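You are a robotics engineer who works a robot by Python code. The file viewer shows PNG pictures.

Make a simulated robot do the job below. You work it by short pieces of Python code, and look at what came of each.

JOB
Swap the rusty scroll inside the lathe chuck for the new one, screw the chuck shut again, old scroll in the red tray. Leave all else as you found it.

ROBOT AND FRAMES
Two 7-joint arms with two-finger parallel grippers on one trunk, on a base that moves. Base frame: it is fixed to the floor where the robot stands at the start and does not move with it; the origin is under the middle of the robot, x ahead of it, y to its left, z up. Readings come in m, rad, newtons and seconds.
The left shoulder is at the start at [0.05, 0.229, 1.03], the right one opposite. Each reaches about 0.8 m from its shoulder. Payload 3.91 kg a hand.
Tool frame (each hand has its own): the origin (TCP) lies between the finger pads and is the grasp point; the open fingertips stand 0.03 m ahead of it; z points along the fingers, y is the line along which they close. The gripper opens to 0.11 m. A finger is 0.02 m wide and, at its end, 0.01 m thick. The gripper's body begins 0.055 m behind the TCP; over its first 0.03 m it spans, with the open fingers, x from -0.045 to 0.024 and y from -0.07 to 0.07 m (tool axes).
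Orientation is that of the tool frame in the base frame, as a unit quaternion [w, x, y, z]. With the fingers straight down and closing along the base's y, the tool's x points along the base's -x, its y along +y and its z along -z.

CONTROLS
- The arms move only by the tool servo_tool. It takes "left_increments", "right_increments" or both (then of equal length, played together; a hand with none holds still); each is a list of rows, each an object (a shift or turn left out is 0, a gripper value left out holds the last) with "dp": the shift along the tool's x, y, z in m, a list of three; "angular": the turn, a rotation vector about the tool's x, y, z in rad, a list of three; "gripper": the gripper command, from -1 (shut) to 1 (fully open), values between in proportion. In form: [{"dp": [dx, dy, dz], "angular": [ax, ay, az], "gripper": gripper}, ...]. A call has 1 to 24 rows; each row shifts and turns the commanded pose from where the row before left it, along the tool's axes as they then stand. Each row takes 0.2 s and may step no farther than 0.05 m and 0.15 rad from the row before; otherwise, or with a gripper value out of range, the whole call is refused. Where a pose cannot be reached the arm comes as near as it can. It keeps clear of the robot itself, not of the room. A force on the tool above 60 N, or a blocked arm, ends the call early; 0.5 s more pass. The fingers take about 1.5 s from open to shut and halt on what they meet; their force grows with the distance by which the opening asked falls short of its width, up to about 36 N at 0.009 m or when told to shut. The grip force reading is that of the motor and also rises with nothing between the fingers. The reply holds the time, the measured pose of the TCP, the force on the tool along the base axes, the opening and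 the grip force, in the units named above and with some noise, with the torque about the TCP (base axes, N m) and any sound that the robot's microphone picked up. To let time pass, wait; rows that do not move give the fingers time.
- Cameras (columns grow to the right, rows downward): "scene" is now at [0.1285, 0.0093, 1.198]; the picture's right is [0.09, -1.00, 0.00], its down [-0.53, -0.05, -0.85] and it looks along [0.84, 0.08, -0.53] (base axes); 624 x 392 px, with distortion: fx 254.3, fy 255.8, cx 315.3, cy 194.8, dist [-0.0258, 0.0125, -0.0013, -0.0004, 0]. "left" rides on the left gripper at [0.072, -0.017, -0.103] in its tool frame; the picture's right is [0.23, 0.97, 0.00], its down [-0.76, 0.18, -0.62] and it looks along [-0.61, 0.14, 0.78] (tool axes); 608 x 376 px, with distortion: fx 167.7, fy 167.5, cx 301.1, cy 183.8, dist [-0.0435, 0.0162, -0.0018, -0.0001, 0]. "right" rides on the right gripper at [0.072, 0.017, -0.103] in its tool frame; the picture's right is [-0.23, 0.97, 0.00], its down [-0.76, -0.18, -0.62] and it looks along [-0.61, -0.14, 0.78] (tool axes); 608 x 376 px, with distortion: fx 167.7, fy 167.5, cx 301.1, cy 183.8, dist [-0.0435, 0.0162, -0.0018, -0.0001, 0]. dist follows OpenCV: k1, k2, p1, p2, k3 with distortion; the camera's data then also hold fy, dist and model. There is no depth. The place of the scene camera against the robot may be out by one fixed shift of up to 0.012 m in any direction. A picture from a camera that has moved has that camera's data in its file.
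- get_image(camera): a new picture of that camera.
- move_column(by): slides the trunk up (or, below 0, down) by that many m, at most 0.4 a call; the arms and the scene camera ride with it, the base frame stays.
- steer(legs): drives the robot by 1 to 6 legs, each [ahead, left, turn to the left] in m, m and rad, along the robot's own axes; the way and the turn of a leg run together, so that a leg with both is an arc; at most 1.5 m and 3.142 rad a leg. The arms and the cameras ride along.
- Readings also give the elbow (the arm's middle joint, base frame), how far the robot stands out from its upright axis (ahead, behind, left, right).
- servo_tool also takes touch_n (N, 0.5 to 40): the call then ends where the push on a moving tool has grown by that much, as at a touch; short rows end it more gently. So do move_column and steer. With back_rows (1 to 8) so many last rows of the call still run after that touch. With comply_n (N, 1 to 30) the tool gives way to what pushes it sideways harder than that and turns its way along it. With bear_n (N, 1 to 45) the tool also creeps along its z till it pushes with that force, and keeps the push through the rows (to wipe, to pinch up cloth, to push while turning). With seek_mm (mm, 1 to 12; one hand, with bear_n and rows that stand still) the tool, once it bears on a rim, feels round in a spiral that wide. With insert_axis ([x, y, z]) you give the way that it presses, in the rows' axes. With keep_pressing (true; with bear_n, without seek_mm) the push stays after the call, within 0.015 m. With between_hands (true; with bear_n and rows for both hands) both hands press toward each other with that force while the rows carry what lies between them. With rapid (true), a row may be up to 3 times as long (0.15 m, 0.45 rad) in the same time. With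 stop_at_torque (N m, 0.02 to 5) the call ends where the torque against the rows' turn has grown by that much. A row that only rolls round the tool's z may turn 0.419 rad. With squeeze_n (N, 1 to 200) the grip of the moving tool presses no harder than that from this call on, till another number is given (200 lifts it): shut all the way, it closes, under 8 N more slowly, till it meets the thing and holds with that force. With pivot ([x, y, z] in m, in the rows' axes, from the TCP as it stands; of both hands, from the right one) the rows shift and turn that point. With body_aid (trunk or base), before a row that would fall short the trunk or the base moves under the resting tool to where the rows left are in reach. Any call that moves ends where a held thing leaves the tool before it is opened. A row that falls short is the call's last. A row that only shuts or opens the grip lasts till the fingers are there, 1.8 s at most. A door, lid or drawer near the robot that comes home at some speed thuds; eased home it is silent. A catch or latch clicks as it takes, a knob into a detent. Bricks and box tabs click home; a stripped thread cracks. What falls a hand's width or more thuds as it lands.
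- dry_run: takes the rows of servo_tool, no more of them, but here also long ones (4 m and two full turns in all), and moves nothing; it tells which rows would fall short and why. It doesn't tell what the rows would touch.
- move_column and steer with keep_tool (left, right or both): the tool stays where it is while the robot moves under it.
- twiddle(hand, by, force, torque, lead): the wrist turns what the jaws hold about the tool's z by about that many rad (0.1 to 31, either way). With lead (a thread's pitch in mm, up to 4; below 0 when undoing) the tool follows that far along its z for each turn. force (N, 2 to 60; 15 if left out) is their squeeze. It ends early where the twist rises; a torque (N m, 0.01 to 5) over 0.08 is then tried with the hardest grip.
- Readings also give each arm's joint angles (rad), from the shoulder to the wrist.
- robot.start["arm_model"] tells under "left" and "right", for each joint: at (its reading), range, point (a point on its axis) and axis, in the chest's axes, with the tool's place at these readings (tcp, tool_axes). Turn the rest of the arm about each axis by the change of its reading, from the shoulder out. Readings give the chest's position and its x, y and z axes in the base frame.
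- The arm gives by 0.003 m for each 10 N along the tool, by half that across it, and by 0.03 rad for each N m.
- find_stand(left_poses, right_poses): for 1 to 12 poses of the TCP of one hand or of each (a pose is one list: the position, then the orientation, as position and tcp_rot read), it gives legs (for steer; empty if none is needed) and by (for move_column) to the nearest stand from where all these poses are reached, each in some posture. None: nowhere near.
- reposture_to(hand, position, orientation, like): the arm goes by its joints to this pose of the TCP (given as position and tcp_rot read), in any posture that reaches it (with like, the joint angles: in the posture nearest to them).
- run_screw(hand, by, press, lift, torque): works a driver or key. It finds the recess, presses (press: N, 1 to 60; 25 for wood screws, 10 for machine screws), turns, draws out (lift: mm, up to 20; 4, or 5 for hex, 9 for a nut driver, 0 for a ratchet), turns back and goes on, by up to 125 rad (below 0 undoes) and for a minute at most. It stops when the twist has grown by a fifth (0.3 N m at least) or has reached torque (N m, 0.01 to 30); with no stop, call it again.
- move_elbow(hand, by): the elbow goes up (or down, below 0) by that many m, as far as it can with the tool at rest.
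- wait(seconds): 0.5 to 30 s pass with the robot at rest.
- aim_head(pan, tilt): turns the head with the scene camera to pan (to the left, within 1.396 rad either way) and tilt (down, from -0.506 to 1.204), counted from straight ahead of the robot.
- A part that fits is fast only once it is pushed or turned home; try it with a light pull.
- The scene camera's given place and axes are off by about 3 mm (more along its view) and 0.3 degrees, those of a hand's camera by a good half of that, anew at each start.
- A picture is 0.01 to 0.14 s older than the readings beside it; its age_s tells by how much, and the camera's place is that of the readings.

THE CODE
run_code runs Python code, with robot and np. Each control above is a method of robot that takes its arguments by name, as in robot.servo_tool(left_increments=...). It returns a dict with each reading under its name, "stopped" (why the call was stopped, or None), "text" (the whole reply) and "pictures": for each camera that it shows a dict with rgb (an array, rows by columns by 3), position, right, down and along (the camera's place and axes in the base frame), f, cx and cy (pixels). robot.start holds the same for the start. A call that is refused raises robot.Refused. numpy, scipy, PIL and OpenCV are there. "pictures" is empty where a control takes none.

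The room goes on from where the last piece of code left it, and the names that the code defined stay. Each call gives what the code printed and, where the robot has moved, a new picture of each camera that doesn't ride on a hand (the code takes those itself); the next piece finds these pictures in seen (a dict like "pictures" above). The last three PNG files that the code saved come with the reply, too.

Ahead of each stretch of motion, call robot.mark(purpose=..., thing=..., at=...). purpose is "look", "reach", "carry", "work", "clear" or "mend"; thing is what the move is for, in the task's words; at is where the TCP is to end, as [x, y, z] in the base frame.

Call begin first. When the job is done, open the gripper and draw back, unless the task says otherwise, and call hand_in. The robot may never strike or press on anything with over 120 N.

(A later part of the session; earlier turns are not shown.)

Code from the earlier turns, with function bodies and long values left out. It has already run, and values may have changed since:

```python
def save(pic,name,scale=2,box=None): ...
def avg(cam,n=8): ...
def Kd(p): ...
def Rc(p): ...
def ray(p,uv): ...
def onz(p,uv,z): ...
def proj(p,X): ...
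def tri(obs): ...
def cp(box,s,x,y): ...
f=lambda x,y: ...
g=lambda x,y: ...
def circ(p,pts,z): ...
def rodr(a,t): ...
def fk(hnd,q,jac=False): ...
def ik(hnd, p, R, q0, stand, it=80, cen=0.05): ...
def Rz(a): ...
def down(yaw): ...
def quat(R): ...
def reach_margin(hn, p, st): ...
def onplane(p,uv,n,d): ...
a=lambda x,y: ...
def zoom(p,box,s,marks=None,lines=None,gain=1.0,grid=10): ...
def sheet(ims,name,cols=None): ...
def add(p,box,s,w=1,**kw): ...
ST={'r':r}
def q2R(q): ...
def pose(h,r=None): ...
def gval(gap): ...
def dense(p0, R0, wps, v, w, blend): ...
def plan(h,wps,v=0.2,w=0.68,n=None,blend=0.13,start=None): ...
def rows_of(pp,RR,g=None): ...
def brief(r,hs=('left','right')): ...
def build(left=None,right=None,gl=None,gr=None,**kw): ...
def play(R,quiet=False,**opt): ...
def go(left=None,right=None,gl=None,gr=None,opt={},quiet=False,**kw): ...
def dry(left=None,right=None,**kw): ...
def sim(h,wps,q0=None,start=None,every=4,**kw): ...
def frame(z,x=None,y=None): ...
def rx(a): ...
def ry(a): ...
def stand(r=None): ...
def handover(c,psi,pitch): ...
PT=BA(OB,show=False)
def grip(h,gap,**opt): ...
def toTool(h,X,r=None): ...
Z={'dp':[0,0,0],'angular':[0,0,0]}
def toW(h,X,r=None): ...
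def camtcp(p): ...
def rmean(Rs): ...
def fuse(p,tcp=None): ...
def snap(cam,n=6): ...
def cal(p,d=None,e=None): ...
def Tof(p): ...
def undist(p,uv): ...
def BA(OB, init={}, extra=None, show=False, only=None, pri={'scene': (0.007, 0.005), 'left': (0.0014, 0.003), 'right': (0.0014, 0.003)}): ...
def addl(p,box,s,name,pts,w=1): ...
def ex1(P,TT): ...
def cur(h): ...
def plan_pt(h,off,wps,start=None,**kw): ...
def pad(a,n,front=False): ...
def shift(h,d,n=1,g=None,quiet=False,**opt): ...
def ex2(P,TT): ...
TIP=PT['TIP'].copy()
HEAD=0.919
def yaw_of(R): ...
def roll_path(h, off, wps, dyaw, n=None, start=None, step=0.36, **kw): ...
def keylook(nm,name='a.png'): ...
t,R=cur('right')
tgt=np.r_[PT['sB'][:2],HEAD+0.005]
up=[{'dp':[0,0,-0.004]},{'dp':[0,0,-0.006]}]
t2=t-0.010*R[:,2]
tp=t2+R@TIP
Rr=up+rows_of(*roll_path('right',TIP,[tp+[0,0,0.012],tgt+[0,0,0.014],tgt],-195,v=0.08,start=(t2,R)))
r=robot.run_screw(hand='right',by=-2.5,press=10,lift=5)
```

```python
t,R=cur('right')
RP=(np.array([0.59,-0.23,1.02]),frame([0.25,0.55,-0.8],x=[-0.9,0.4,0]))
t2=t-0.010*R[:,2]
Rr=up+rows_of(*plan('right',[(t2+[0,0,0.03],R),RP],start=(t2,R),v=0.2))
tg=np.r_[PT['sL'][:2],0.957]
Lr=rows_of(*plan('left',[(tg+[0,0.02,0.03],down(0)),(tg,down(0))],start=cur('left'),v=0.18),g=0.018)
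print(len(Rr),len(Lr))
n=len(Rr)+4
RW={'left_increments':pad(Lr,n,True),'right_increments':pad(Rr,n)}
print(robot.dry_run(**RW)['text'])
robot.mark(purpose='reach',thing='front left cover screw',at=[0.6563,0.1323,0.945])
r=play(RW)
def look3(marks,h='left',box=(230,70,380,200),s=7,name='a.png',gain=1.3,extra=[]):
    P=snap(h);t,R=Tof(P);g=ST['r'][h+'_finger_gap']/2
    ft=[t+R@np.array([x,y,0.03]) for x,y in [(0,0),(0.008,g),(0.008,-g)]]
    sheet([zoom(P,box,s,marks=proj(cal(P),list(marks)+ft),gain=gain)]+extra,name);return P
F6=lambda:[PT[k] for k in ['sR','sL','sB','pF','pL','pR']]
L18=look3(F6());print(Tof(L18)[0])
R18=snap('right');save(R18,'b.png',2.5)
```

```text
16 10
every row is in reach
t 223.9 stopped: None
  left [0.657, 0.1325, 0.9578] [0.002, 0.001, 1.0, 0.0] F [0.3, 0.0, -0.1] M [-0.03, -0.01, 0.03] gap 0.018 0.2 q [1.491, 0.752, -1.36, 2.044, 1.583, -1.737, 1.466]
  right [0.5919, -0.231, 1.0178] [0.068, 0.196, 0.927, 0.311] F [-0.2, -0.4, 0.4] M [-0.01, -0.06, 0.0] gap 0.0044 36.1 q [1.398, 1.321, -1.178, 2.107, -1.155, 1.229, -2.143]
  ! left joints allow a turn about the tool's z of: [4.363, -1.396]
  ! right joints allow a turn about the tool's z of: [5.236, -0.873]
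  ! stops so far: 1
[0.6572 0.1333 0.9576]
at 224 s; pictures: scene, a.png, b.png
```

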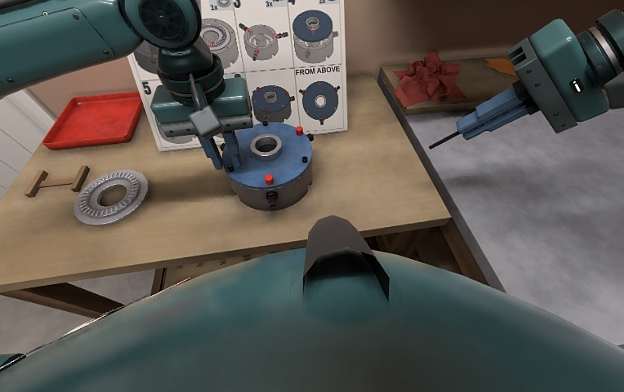

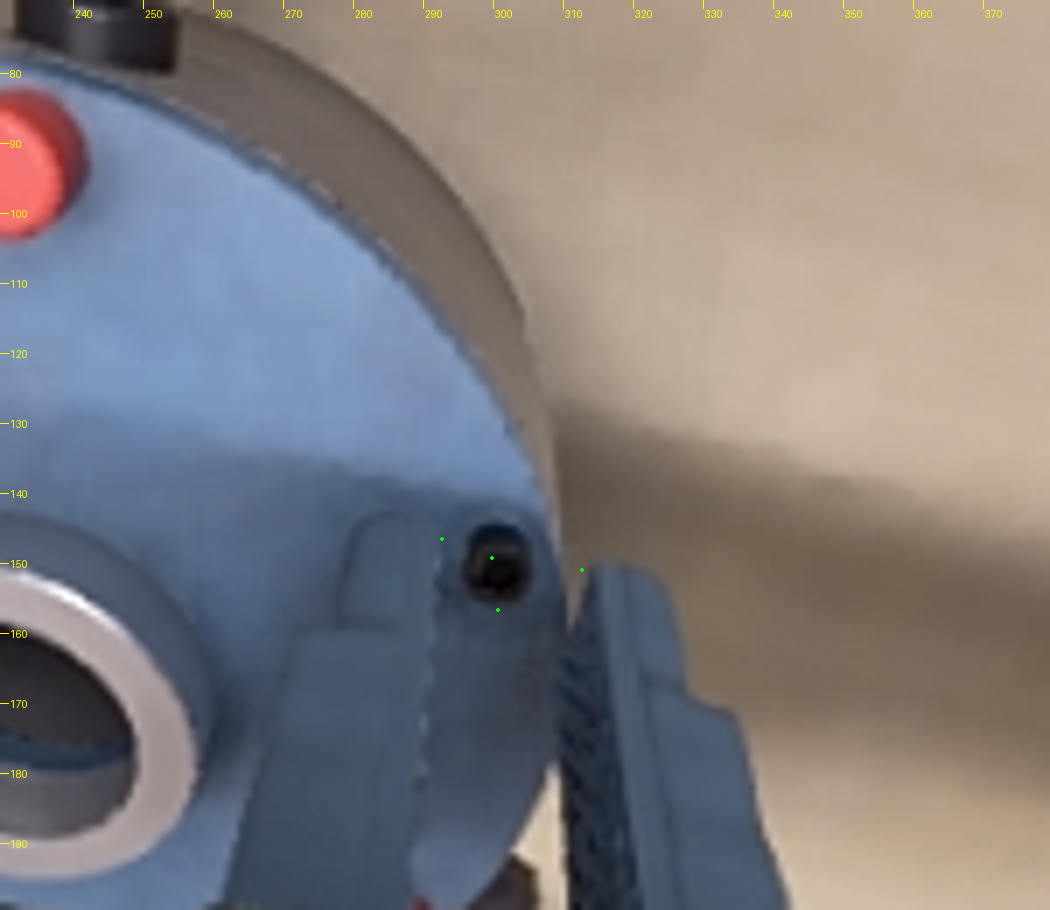

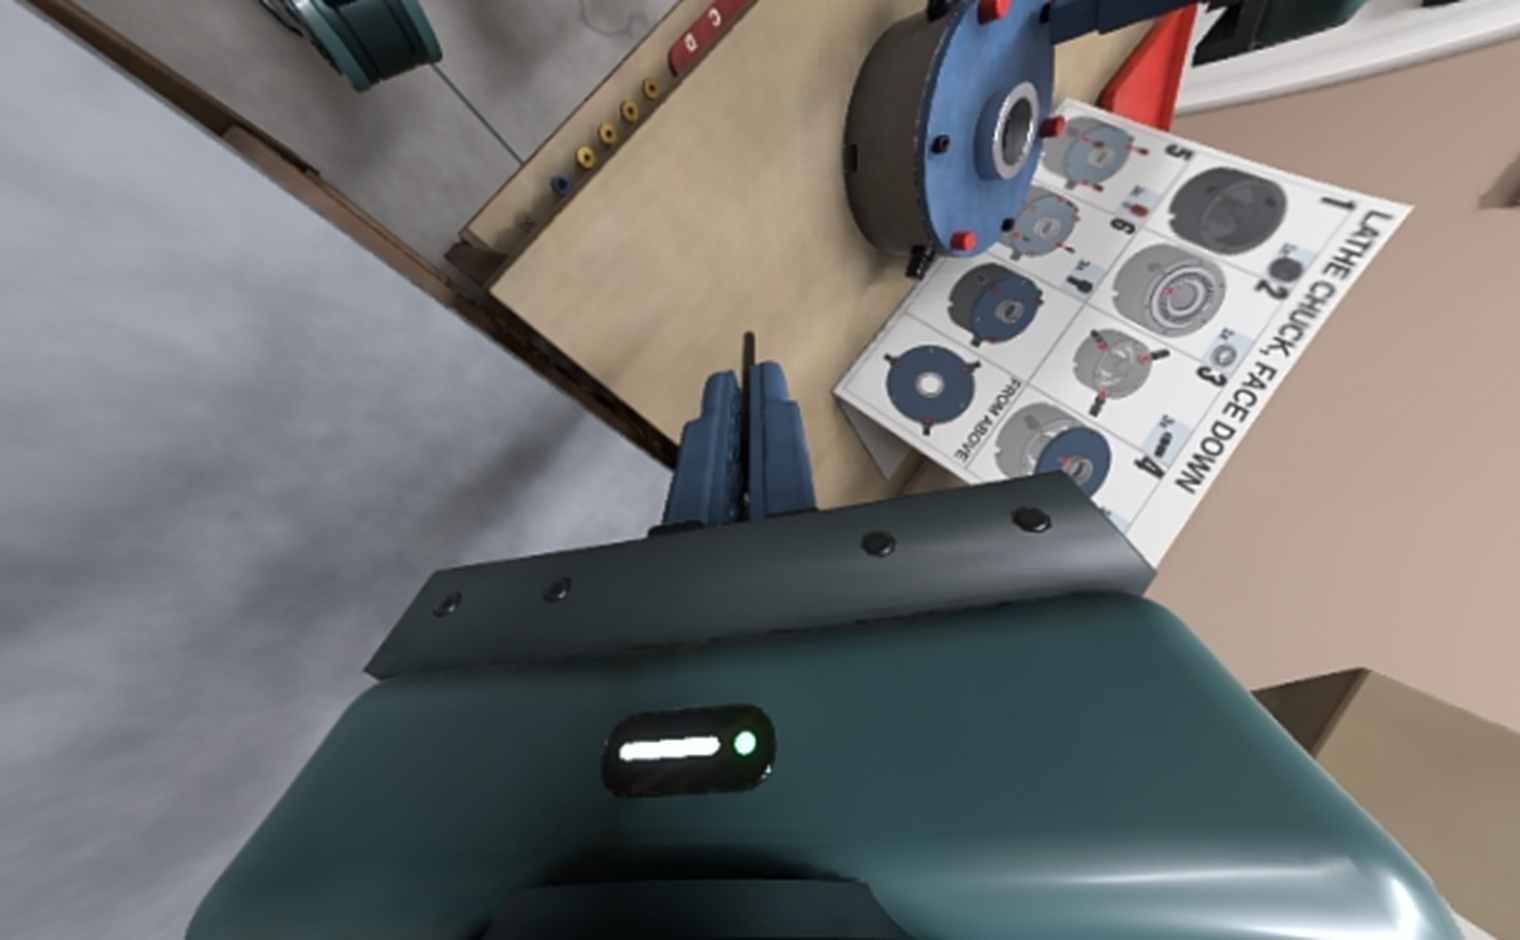

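```python
def rel(P,box,s,uv,z):
    X=onz(cal(P),cp(box,s,*uv),z);return X-Tof(P)[0]
d=rel(L18,(230,70),7,(497,564),0.9165);print(d)
R=pose('left')[1]
row=lambda dw:{'dp':[float(x) for x in R.T@np.array(dw)]}
r=play({'left_increments':[row([d[0],d[1],-0.008])]+[row([0,0,-0.002])]*6},touch_n=3)
L19=look3(F6());print(Tof(L19)[0])
```

```text
[-0.0005 -0.0002 -0.0411]
t 225.6 stopped: stopped in row 6 (left hand): the force on the tool changed by as much as was asked; the commanded pose now lies on the row's line, as far along as the tool got
  left [0.6555, 0.1332, 0.9438] [0.002, 0.001, 1.0, 0.0] F [-0.6, -0.1, -0.6] M [-0.01, 0.0, 0.01] gap 0.018 0.1 q [1.48, 0.759, -1.395, 2.053, 1.559, -1.7, 1.464]
  ! left joints allow a turn about the tool's z of: [4.363, -1.396]
  ! stops so far: 1
  ! stopped in row 6 (left hand): the force on the tool changed by as much as was asked; the commanded pose now lies on the row's line, as far along as the tool got
[0.6553 0.133  0.9441]
at 226 s; pictures: scene, a.png
```

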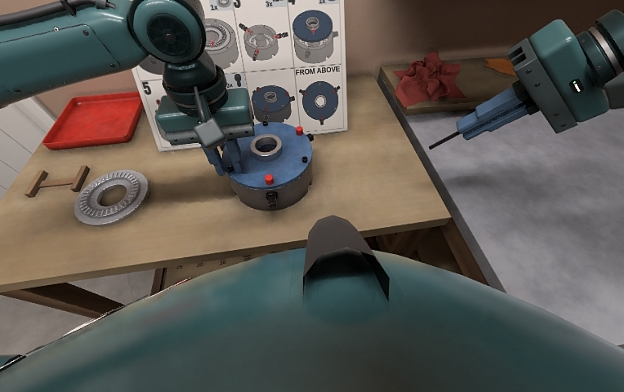

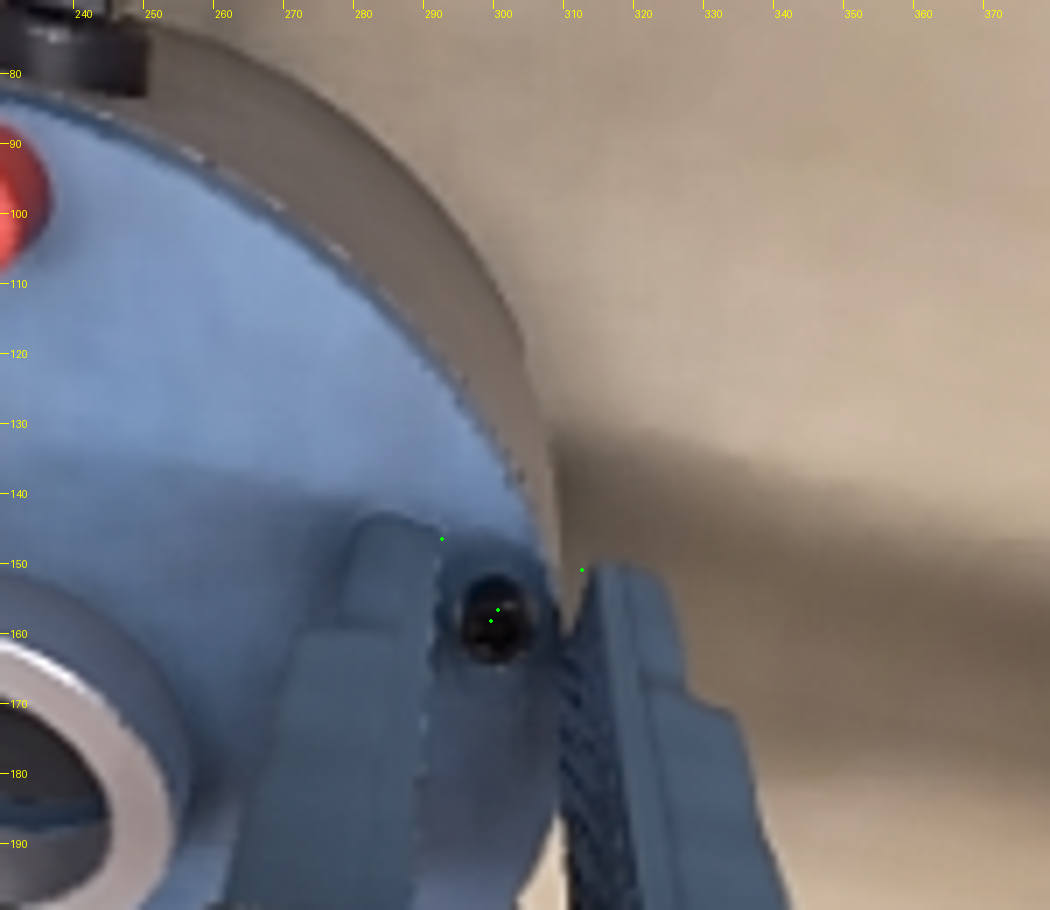

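```python
print(rel(L19,(230,70),7,(496,619),0.9165))
robot.mark(purpose='work',thing='front left cover screw (spin out)',at=[0.6563,0.1323,0.949])
r=shift('left',[0.0003,-0.0003,0.0008],quiet=True)
r=robot.twiddle(hand='left',by=-31,force=15,lead=-0.8);ST['r']=r;brief(r,['left']);print({k:v for k,v in r.items() if k not in robot.start})
Ra=snap('right');Sa=snap('scene')
L20=look3(F6(),box=(250,110,350,190),s=7,extra=[zoom(Ra,(360,0,440,105),8,gain=1.3),zoom(Sa,(205,135,265,190),9,gain=1.3)]);print(Tof(L20)[0])
```

```text
[ 0.0002 -0.0002 -0.0276]
t 290.8 stopped: None
  left [0.6563, 0.1314, 0.9461] [0.0, -0.506, 0.862, 0.004] F [0.4, 0.4, 0.3] M [0.01, 0.02, 0.01] gap 0.0169 0.1 q [1.127, 0.639, -0.972, 2.042, 1.384, -2.012, 2.498]
  ! stops so far: 1
  ! fingers rolled: -16.755
  ! strokes: 6
{'left_mean force': [0.11, 0.04, 0.16], 'right_mean force': [-0.29, 0.15, -0.55], 'stops so far': 1, 'fingers rolled': -16.755, 'strokes': 6}
[0.656  0.1323 0.946 ]
at 291 s; pictures: scene, a.png
```

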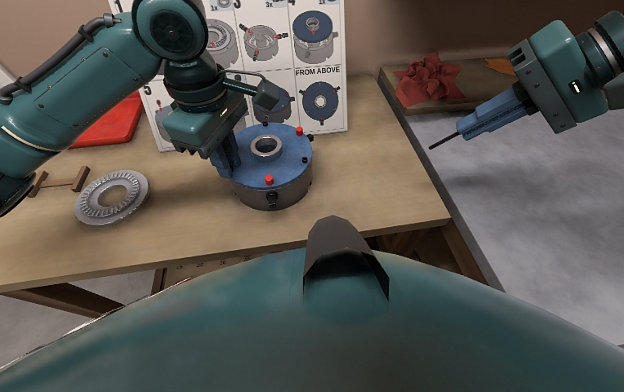

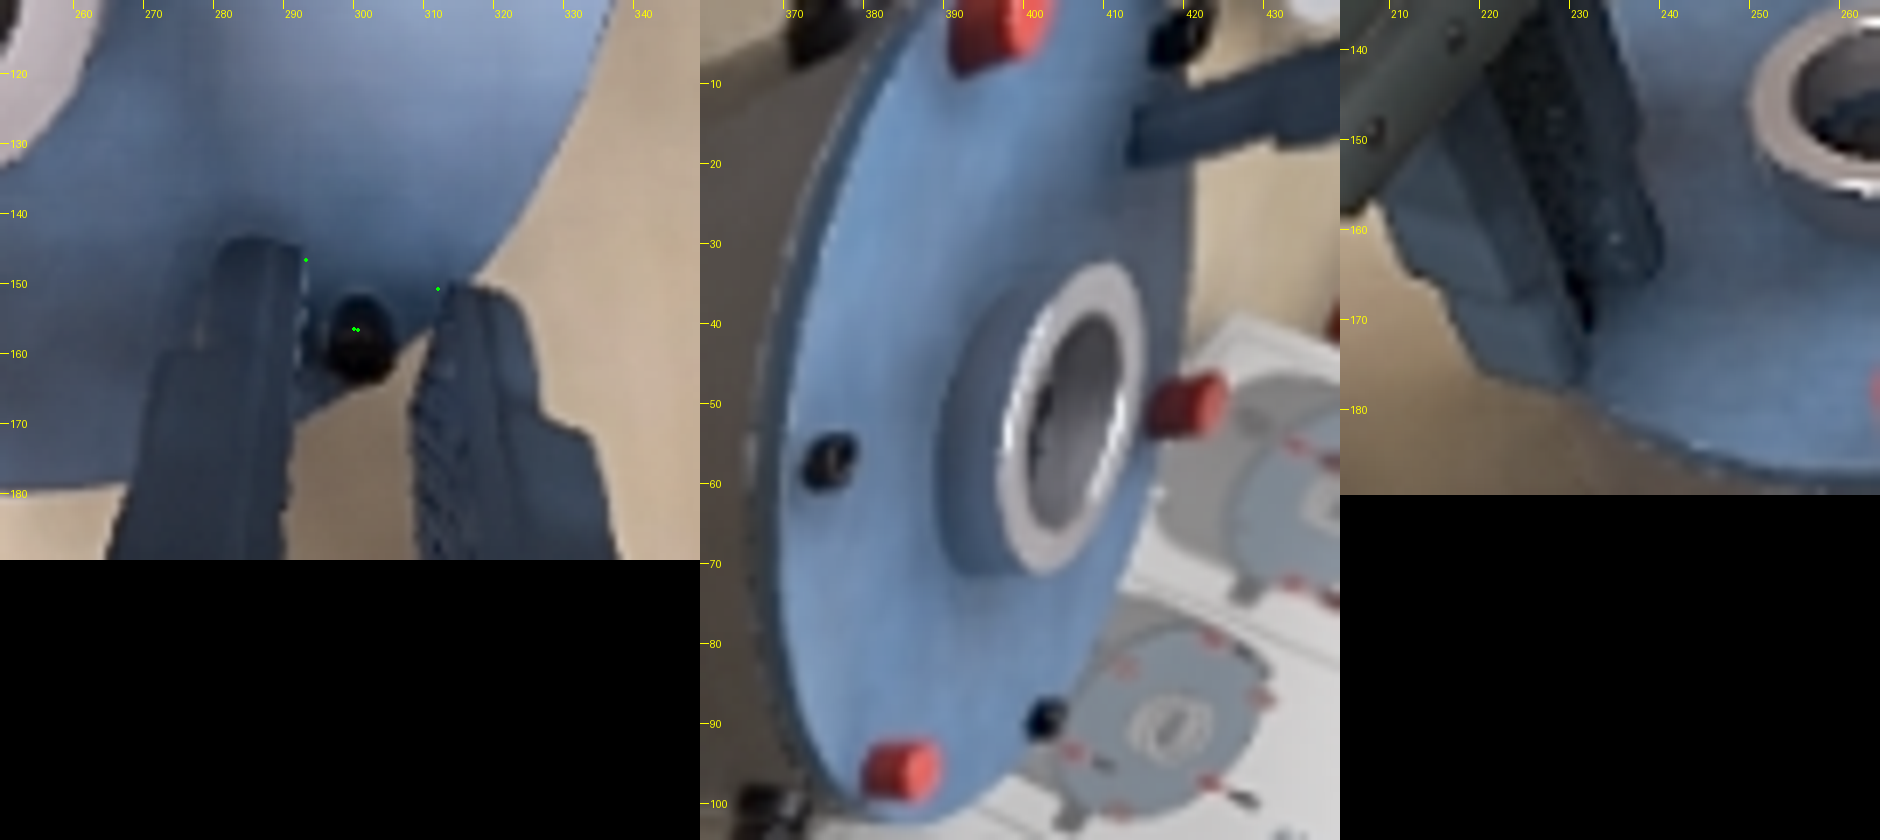

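```python
def rolls(a):
    n=int(np.ceil(abs(a)/0.418));return [{'angular':[0,0,float(a/n)]}]*n
def Fm(h,r): return np.array(r.get(h+'_mean force',r[h+'_wrist_force']))
def spin_out(nmax,stroke=5.0,first_back=None,pull=0.002,gripgap=0.004,opengap=0.016):
    tot=0
    for i in range(nmax):
        back=first_back if (i==0 and first_back is not None) else stroke
        A=([{'gripper':gval(opengap)},{'dp':[0,0,pull]}] if i else [])+(rolls(back) if back>0.01 else [])+[Z,{'gripper':gval(gripgap)}]
        r=play({'left_increments':A},quiet=True)
        if r['stopped']: brief(r,['left']);return None
        lead=stroke/(2*np.pi)*0.0008
        r=play({'left_increments':rolls(-stroke)+[{'dp':[0,0,-(pull+lead)]},Z,Z,Z]},quiet=True);tot+=stroke
        F=Fm('left',r)
        print(i,r['t'],r['left_position'],'F',F,'M',r['left_moment'],'gap',r['left_finger_gap'],r['left_grasp_force'],'q',r['left_joint angles'],r['stopped'])
        if r['stopped']: return None
        if F[2]>-1.5: print('free after',tot);return True
    return False
free=spin_out(3)
Ra=snap('right');Sa=snap('scene')
L21=look3(F6(),box=(250,110,350,190),s=7,extra=[zoom(Ra,(360,0,440,105),8,gain=1.3),zoom(Sa,(205,135,265,190),9,gain=1.3)]);print(Tof(L21)[0])
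```

```text
0 297.6 [0.6557, 0.1312, 0.947] F [-0.05 -0.66 -6.79] M [0.01, 0.04, -0.01] gap 0.0085 18.5 q [1.389, 0.737, -1.29, 2.044, 1.525, -1.777, 2.527] None
1 305.3 [0.6563, 0.1326, 0.95] F [ 0.    0.04 -0.09] M [0.04, 0.0, -0.01] gap 0.0089 20.3 q [1.398, 0.735, -1.279, 2.037, 1.541, -1.789, 2.522] None
free after 10.0
[0.6564 0.1322 0.9495]
at 305 s; pictures: scene, a.png
```

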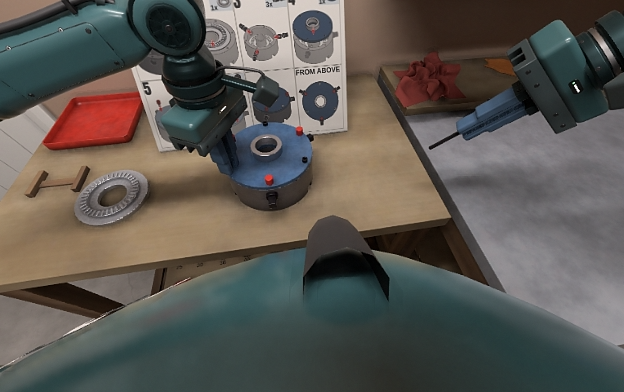

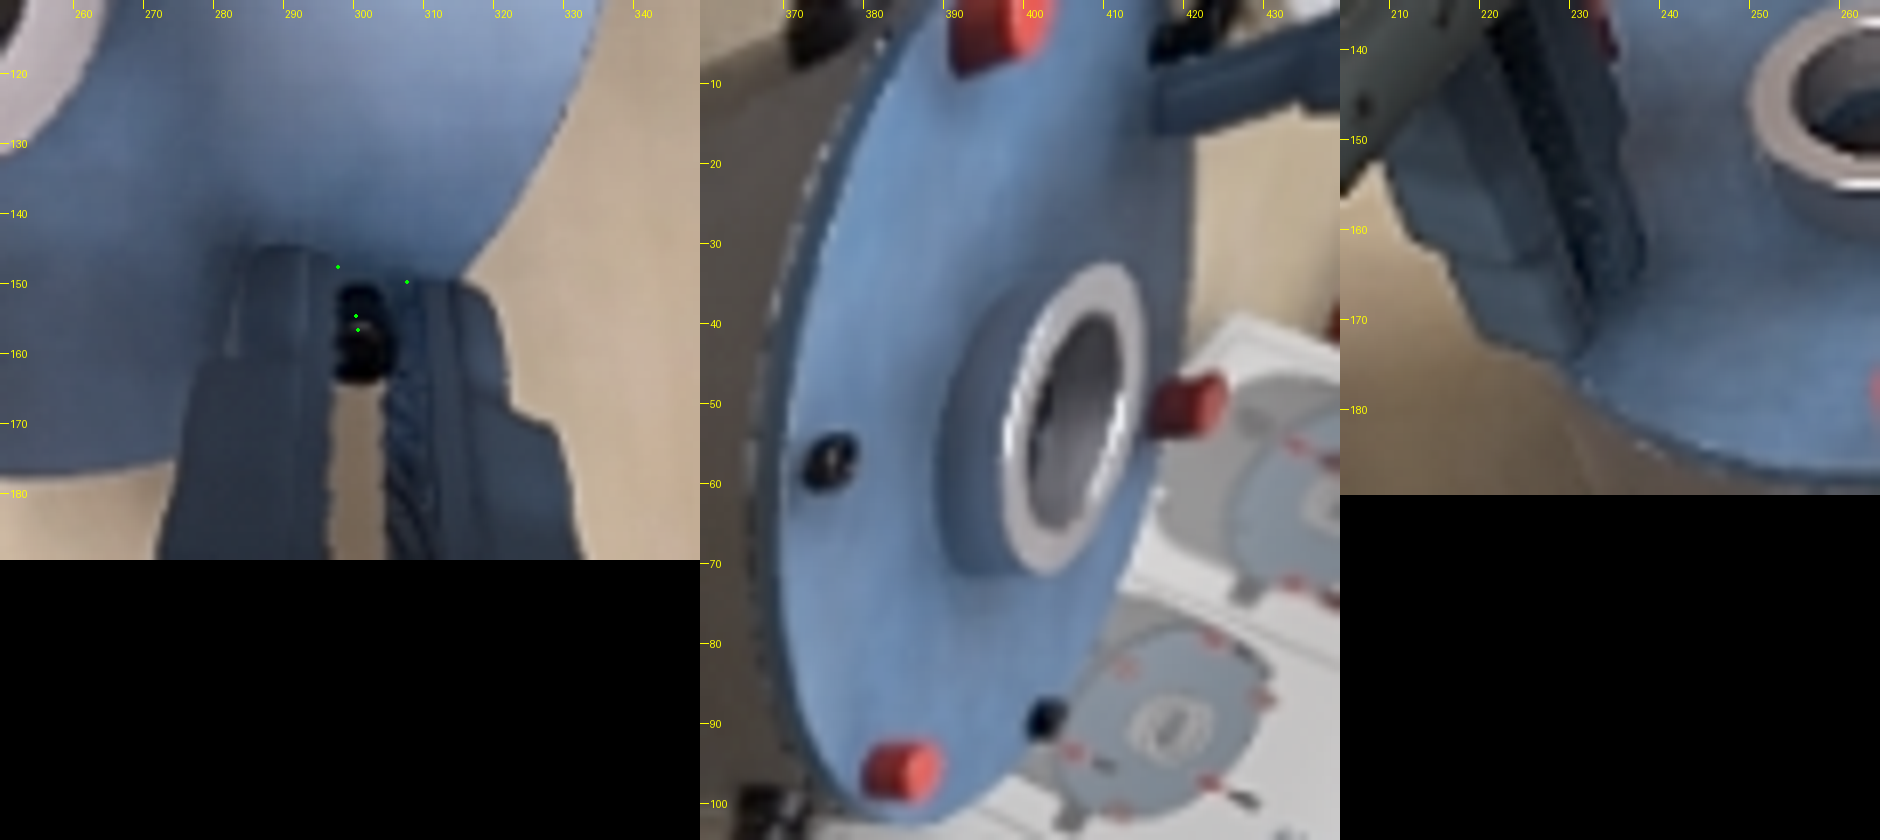

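```python
O3=np.zeros(3)
def yaw_for_j7(p,j7,h='left'):
    # roll (deg, about the vertical) from the present yaw that gives this j7 at p
    t,R=pose(h);q0=np.array(ST['r'][h+'_joint angles']);q0[6]=0
    y0=yaw_of(R)-np.degrees(ST['r'][h+'_joint angles'][6])*(1 if h=='left' else -1)
    q=ik(h,p,down(y0),q0,stand())[0]
    return y0+np.degrees(j7-q[6])*(1 if h=='left' else -1)-yaw_of(R)
def to_screw(nm,j7,zend=0.953,gap=0.017):
    t,R=cur('left');tg=np.r_[PT[nm][:2],zend]
    dy=yaw_for_j7(tg,j7);print('roll',dy)
    t2=np.r_[t[:2],0.968]
    first=[{'dp':[0,0,float(t[2]-0.968)/2],'gripper':gval(gap)}]*2
    t2=t+R[:,2]*(t[2]-0.968)
    rows=first+rows_of(*roll_path('left',O3,[t2+[0,0,0.008],np.r_[tg[:2],0.976],tg],dy,v=0.08,start=(t2,R),step=0.4),g=gap)
    return play({'left_increments':rows},rapid=True)
robot.mark(purpose='clear',thing='front left cover screw',at=[0.6563,0.1323,0.968])
r=play({'left_increments':[{'dp':[0,0,0.0016]},Z,{'gripper':gval(0.017)}]},quiet=True)
robot.mark(purpose='reach',thing='rear cover screw',at=[0.7632,0.0688,0.945])
r=to_screw('sB',-2.7)
Ra=snap('right');Sa=snap('scene')
L22=look3(F6(),box=(250,110,350,190),s=7,extra=[zoom(Ra,(360,0,440,105),8,gain=1.3),zoom(Sa,(205,135,265,190),9,gain=1.3)]);print(Tof(L22)[0])
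```

```text
roll -284.48708626612887
t 310.1 stopped: None
  left [0.7637, 0.069, 0.9523] [-0.004, 0.928, -0.373, 0.0] F [0.0, 0.1, 0.0] M [0.01, -0.02, 0.03] gap 0.0169 0.1 q [1.506, 0.452, -1.396, 1.487, 1.496, -1.716, -2.704]
  ! left joints allow a turn about the tool's z of: [0.175, -5.76]
  ! stops so far: 1
[0.7641 0.0688 0.953 ]
at 310 s; pictures: scene, a.png
```

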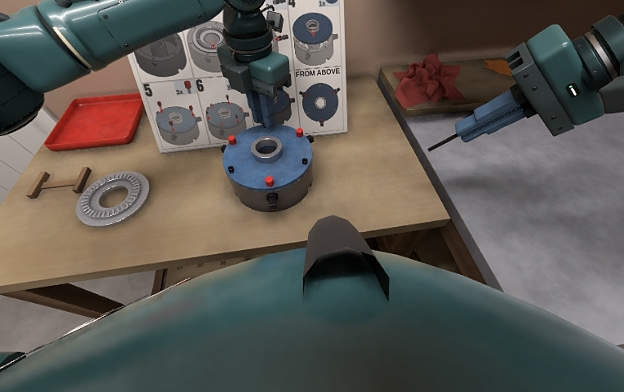

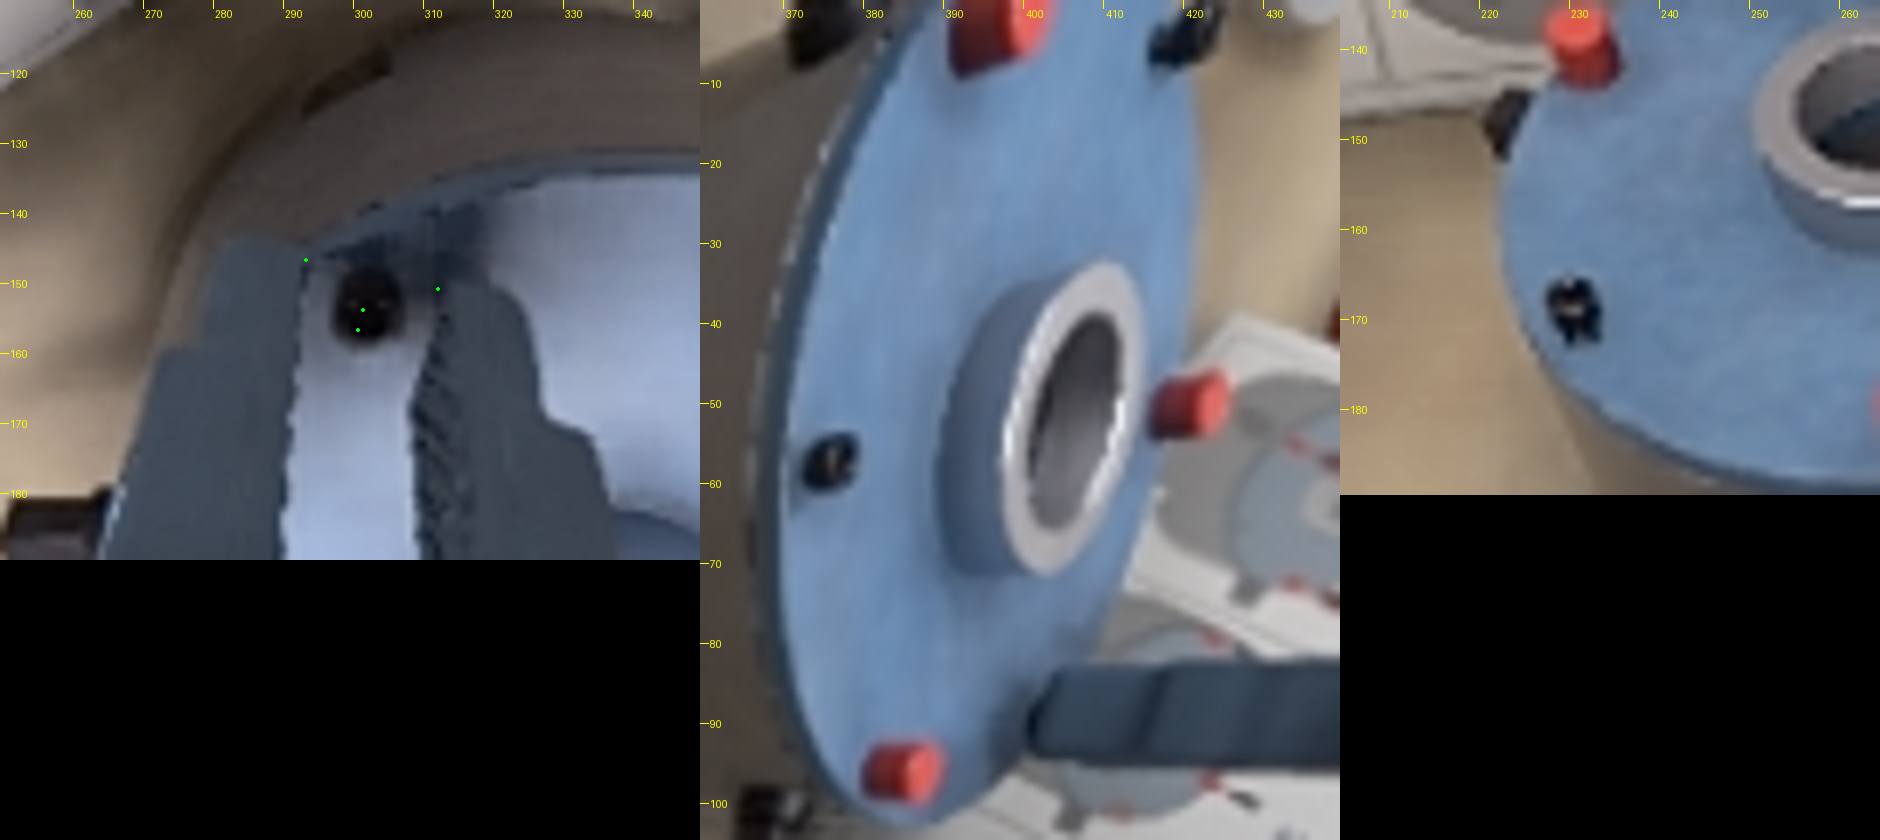

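```python
def spin_out(nmin,nmax,stroke=5.4,pull=0.002,gripgap=0.004,opengap=0.016):
    pulled=0;lead=stroke/(2*np.pi)*0.0008
    for i in range(nmax):
        A=([{'gripper':gval(opengap)},{'dp':[0,0,pull if pulled else -lead]}]+rolls(stroke)+[Z] if i else [])+[{'gripper':gval(gripgap)}]
        r=play({'left_increments':A},quiet=True)
        if r['stopped']: brief(r,['left']);return None
        pulled=i+1>=nmin
        r=play({'left_increments':rolls(-stroke)+([{'dp':[0,0,-(pull+lead)]},Z,Z,Z] if pulled else [])},quiet=True,stop_at_torque=0.3)
        F=Fm('left',r)
        print(i,r['t'],r['left_position'],'F',F,'M',r['left_moment'],'gap',r['left_finger_gap'],r['left_grasp_force'],'q',r['left_joint angles'],r['stopped'])
        if r['stopped']: return None
        if pulled and F[2]>-1.5: print('free');return True
    return False
d=rel(L22,(250,110),7,(369,305),0.9165);print(d)
r=shift('left',[d[0],d[1],0.9449-Tof(L22)[0][2]],n=2,touch_n=4)
robot.mark(purpose='work',thing='rear cover screw (spin out)',at=[0.7632,0.0688,0.949])
free=spin_out(5,7)
Ra=snap('right');Sa=snap('scene')
L23=look3(F6(),box=(250,110,350,190),s=7,extra=[zoom(Ra,(360,0,440,105),8,gain=1.3),zoom(Sa,(235,100,295,155),9,gain=1.3)]);print(Tof(L23)[0])
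```

```text
[-0.0006 -0.0011 -0.0365]
t 310.9 stopped: None
  left [0.7639, 0.0673, 0.9452] [-0.004, 0.929, -0.371, 0.0] F [-1.1, -0.7, -0.4] M [0.01, -0.01, 0.02] gap 0.0169 0.0 q [1.492, 0.452, -1.401, 1.492, 1.485, -1.705, -2.695]
  ! left joints allow a turn about the tool's z of: [0.175, -5.76]
  ! stops so far: 1
0 314.8 [0.7627, 0.0684, 0.9463] F [2.8 1.2 3.2] M [0.06, -0.01, 0.0] gap 0.0087 18.2 q [1.377, 0.426, -1.22, 1.494, 1.36, -1.824, 2.69] None
1 322.5 [0.7632, 0.069, 0.9474] F [0.1 1.4 4.6] M [0.06, -0.02, 0.03] gap 0.0088 18.7 q [1.381, 0.422, -1.22, 1.485, 1.367, -1.827, 2.686] None
2 330.2 [0.7631, 0.0683, 0.9481] F [0.6 2.5 2. ] M [0.05, 0.0, -0.01] gap 0.0088 18.7 q [1.433, 0.436, -1.288, 1.485, 1.422, -1.785, 2.702] None
3 337.5 [0.763, 0.0684, 0.9485] F [0.7 0.1 0. ] M [0.0, 0.02, 0.01] gap 0.0089 18.2 q [1.44, 0.44, -1.297, 1.491, 1.426, -1.78, 2.697] None
4 345.3 [0.7626, 0.0671, 0.9511] F [ 2.57  1.7  -0.53] M [0.01, -0.07, -0.01] gap 0.009 18.3 q [1.433, 0.436, -1.283, 1.491, 1.419, -1.792, 2.704] None
free
[0.7624 0.0686 0.9506]
at 345 s; pictures: scene, a.png
```

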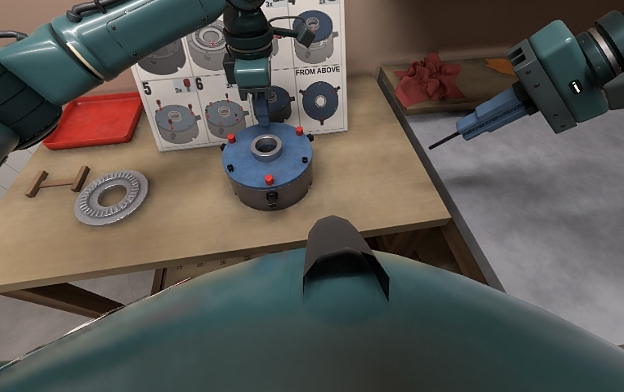

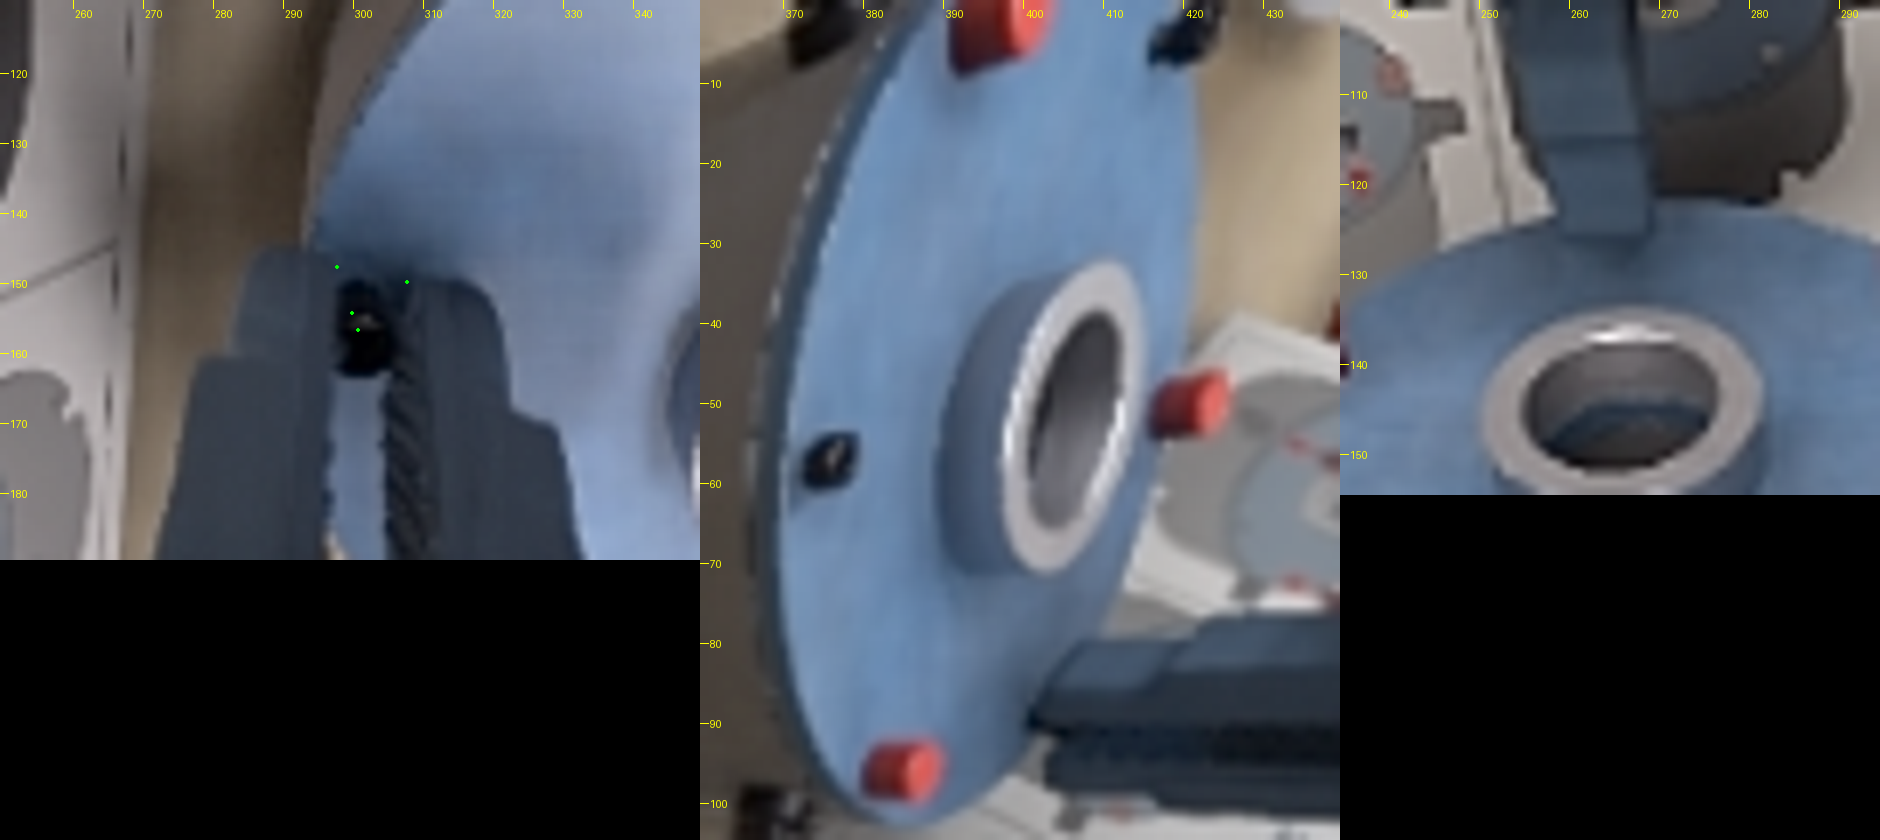

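```python
robot.mark(purpose='clear',thing='rear cover screw',at=[0.7632,0.0688,0.968])
r=play({'left_increments':[{'dp':[0,0,0.002]},Z,{'gripper':gval(0.017)}]},quiet=True)
robot.mark(purpose='reach',thing='front right cover screw',at=[0.6547,0.0078,0.945])
r=to_screw('sR',-2.7)
Ra=snap('right');Sa=snap('scene')
L24=look3(F6(),box=(250,110,350,190),s=7,extra=[zoom(Ra,(360,0,440,105),8,gain=1.3),zoom(Sa,(235,100,295,155),9,gain=1.3)]);print(Tof(L24)[0])
```

```text
roll -331.8428041591566
t 350.6 stopped: None
  left [0.6561, 0.007, 0.9538] [0.001, 0.837, -0.547, 0.0] F [0.3, -0.3, -0.4] M [0.0, 0.0, 0.02] gap 0.017 0.0 q [1.504, 0.346, -1.4, 1.768, 1.536, -1.726, -2.702]
  ! left joints allow a turn about the tool's z of: [0.175, -5.76]
  ! stops so far: 1
[0.6555 0.0076 0.9532]
at 351 s; pictures: scene, a.png
```

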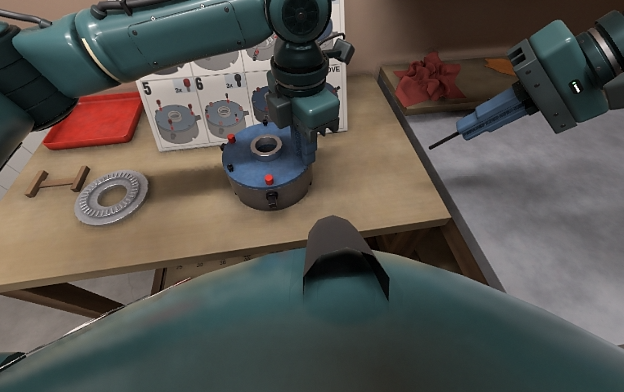

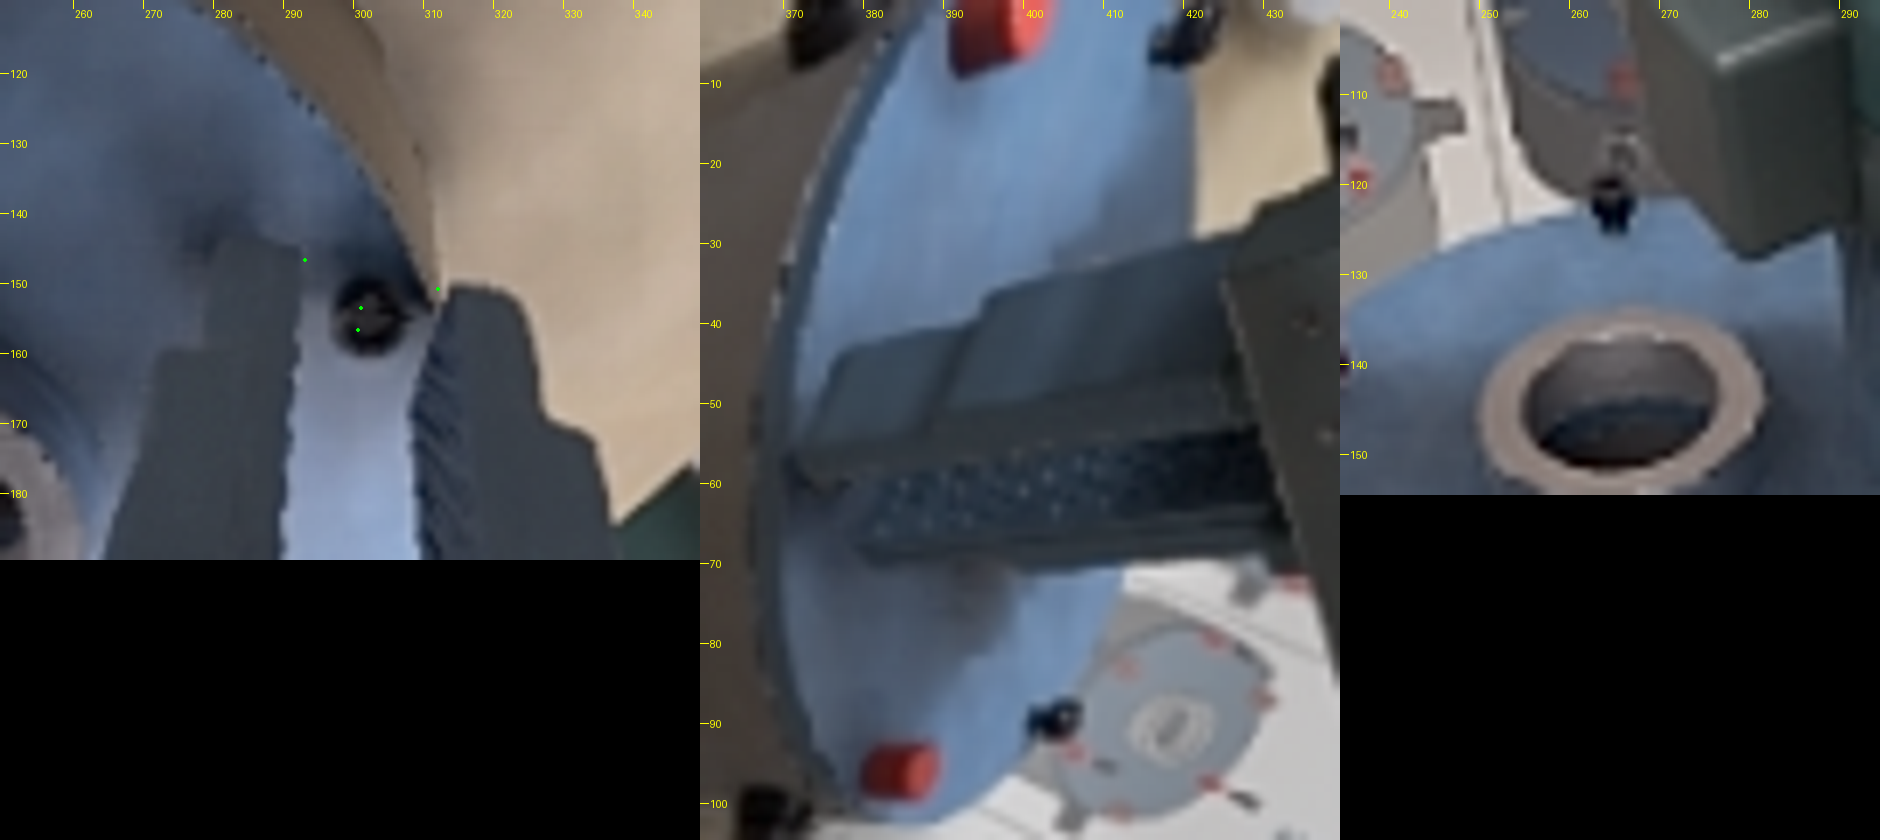

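```python
d=rel(L24,(250,110),7,(369,317),0.917);print(d)
r=shift('left',[d[0],d[1],0.9453-Tof(L24)[0][2]],n=2,touch_n=4)
robot.mark(purpose='work',thing='front right cover screw (spin out)',at=[0.6547,0.0078,0.949])
free=spin_out(4,7)
Ra=snap('right');Sa=snap('scene')
L25=look3(F6(),box=(250,110,350,190),s=7,extra=[zoom(Ra,(360,0,440,105),8,gain=1.3),zoom(Sa,(275,130,335,185),9,gain=1.3)]);print(Tof(L25)[0])
```

```text
[-0.0022  0.0003 -0.0362]
t 351.4 stopped: None
  left [0.6531, 0.0073, 0.9449] [0.001, 0.838, -0.545, 0.001] F [0.8, -0.4, 1.2] M [-0.03, 0.07, -0.02] gap 0.017 0.1 q [1.489, 0.347, -1.408, 1.78, 1.522, -1.714, -2.691]
  ! left joints allow a turn about the tool's z of: [0.175, -5.76]
  ! stops so far: 1
0 355.2 [0.6543, 0.008, 0.9462] F [ 3.3 -1.1 -0.3] M [-0.04, -0.1, 0.03] gap 0.0088 24.7 q [1.447, 0.342, -1.363, 1.782, 1.48, -1.754, 2.709] None
1 362.5 [0.6545, 0.0087, 0.9473] F [ 3.5 -0.2  2. ] M [-0.06, -0.16, 0.01] gap 0.0086 19.8 q [1.449, 0.342, -1.365, 1.778, 1.487, -1.752, 2.707] None
2 370.2 [0.6548, 0.0087, 0.9468] F [ 2.7 -2.9 -0.6] M [-0.05, -0.06, -0.01] gap 0.0088 19.8 q [1.445, 0.346, -1.363, 1.782, 1.485, -1.751, 2.71] None
3 377.9 [0.653, 0.0076, 0.951] F [ 1.52 -0.58 -0.03] M [0.0, -0.05, -0.01] gap 0.0091 19.5 q [1.461, 0.344, -1.367, 1.782, 1.499, -1.752, 2.704] None
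free
[0.6531 0.0081 0.9507]
at 378 s; pictures: scene, a.png
```

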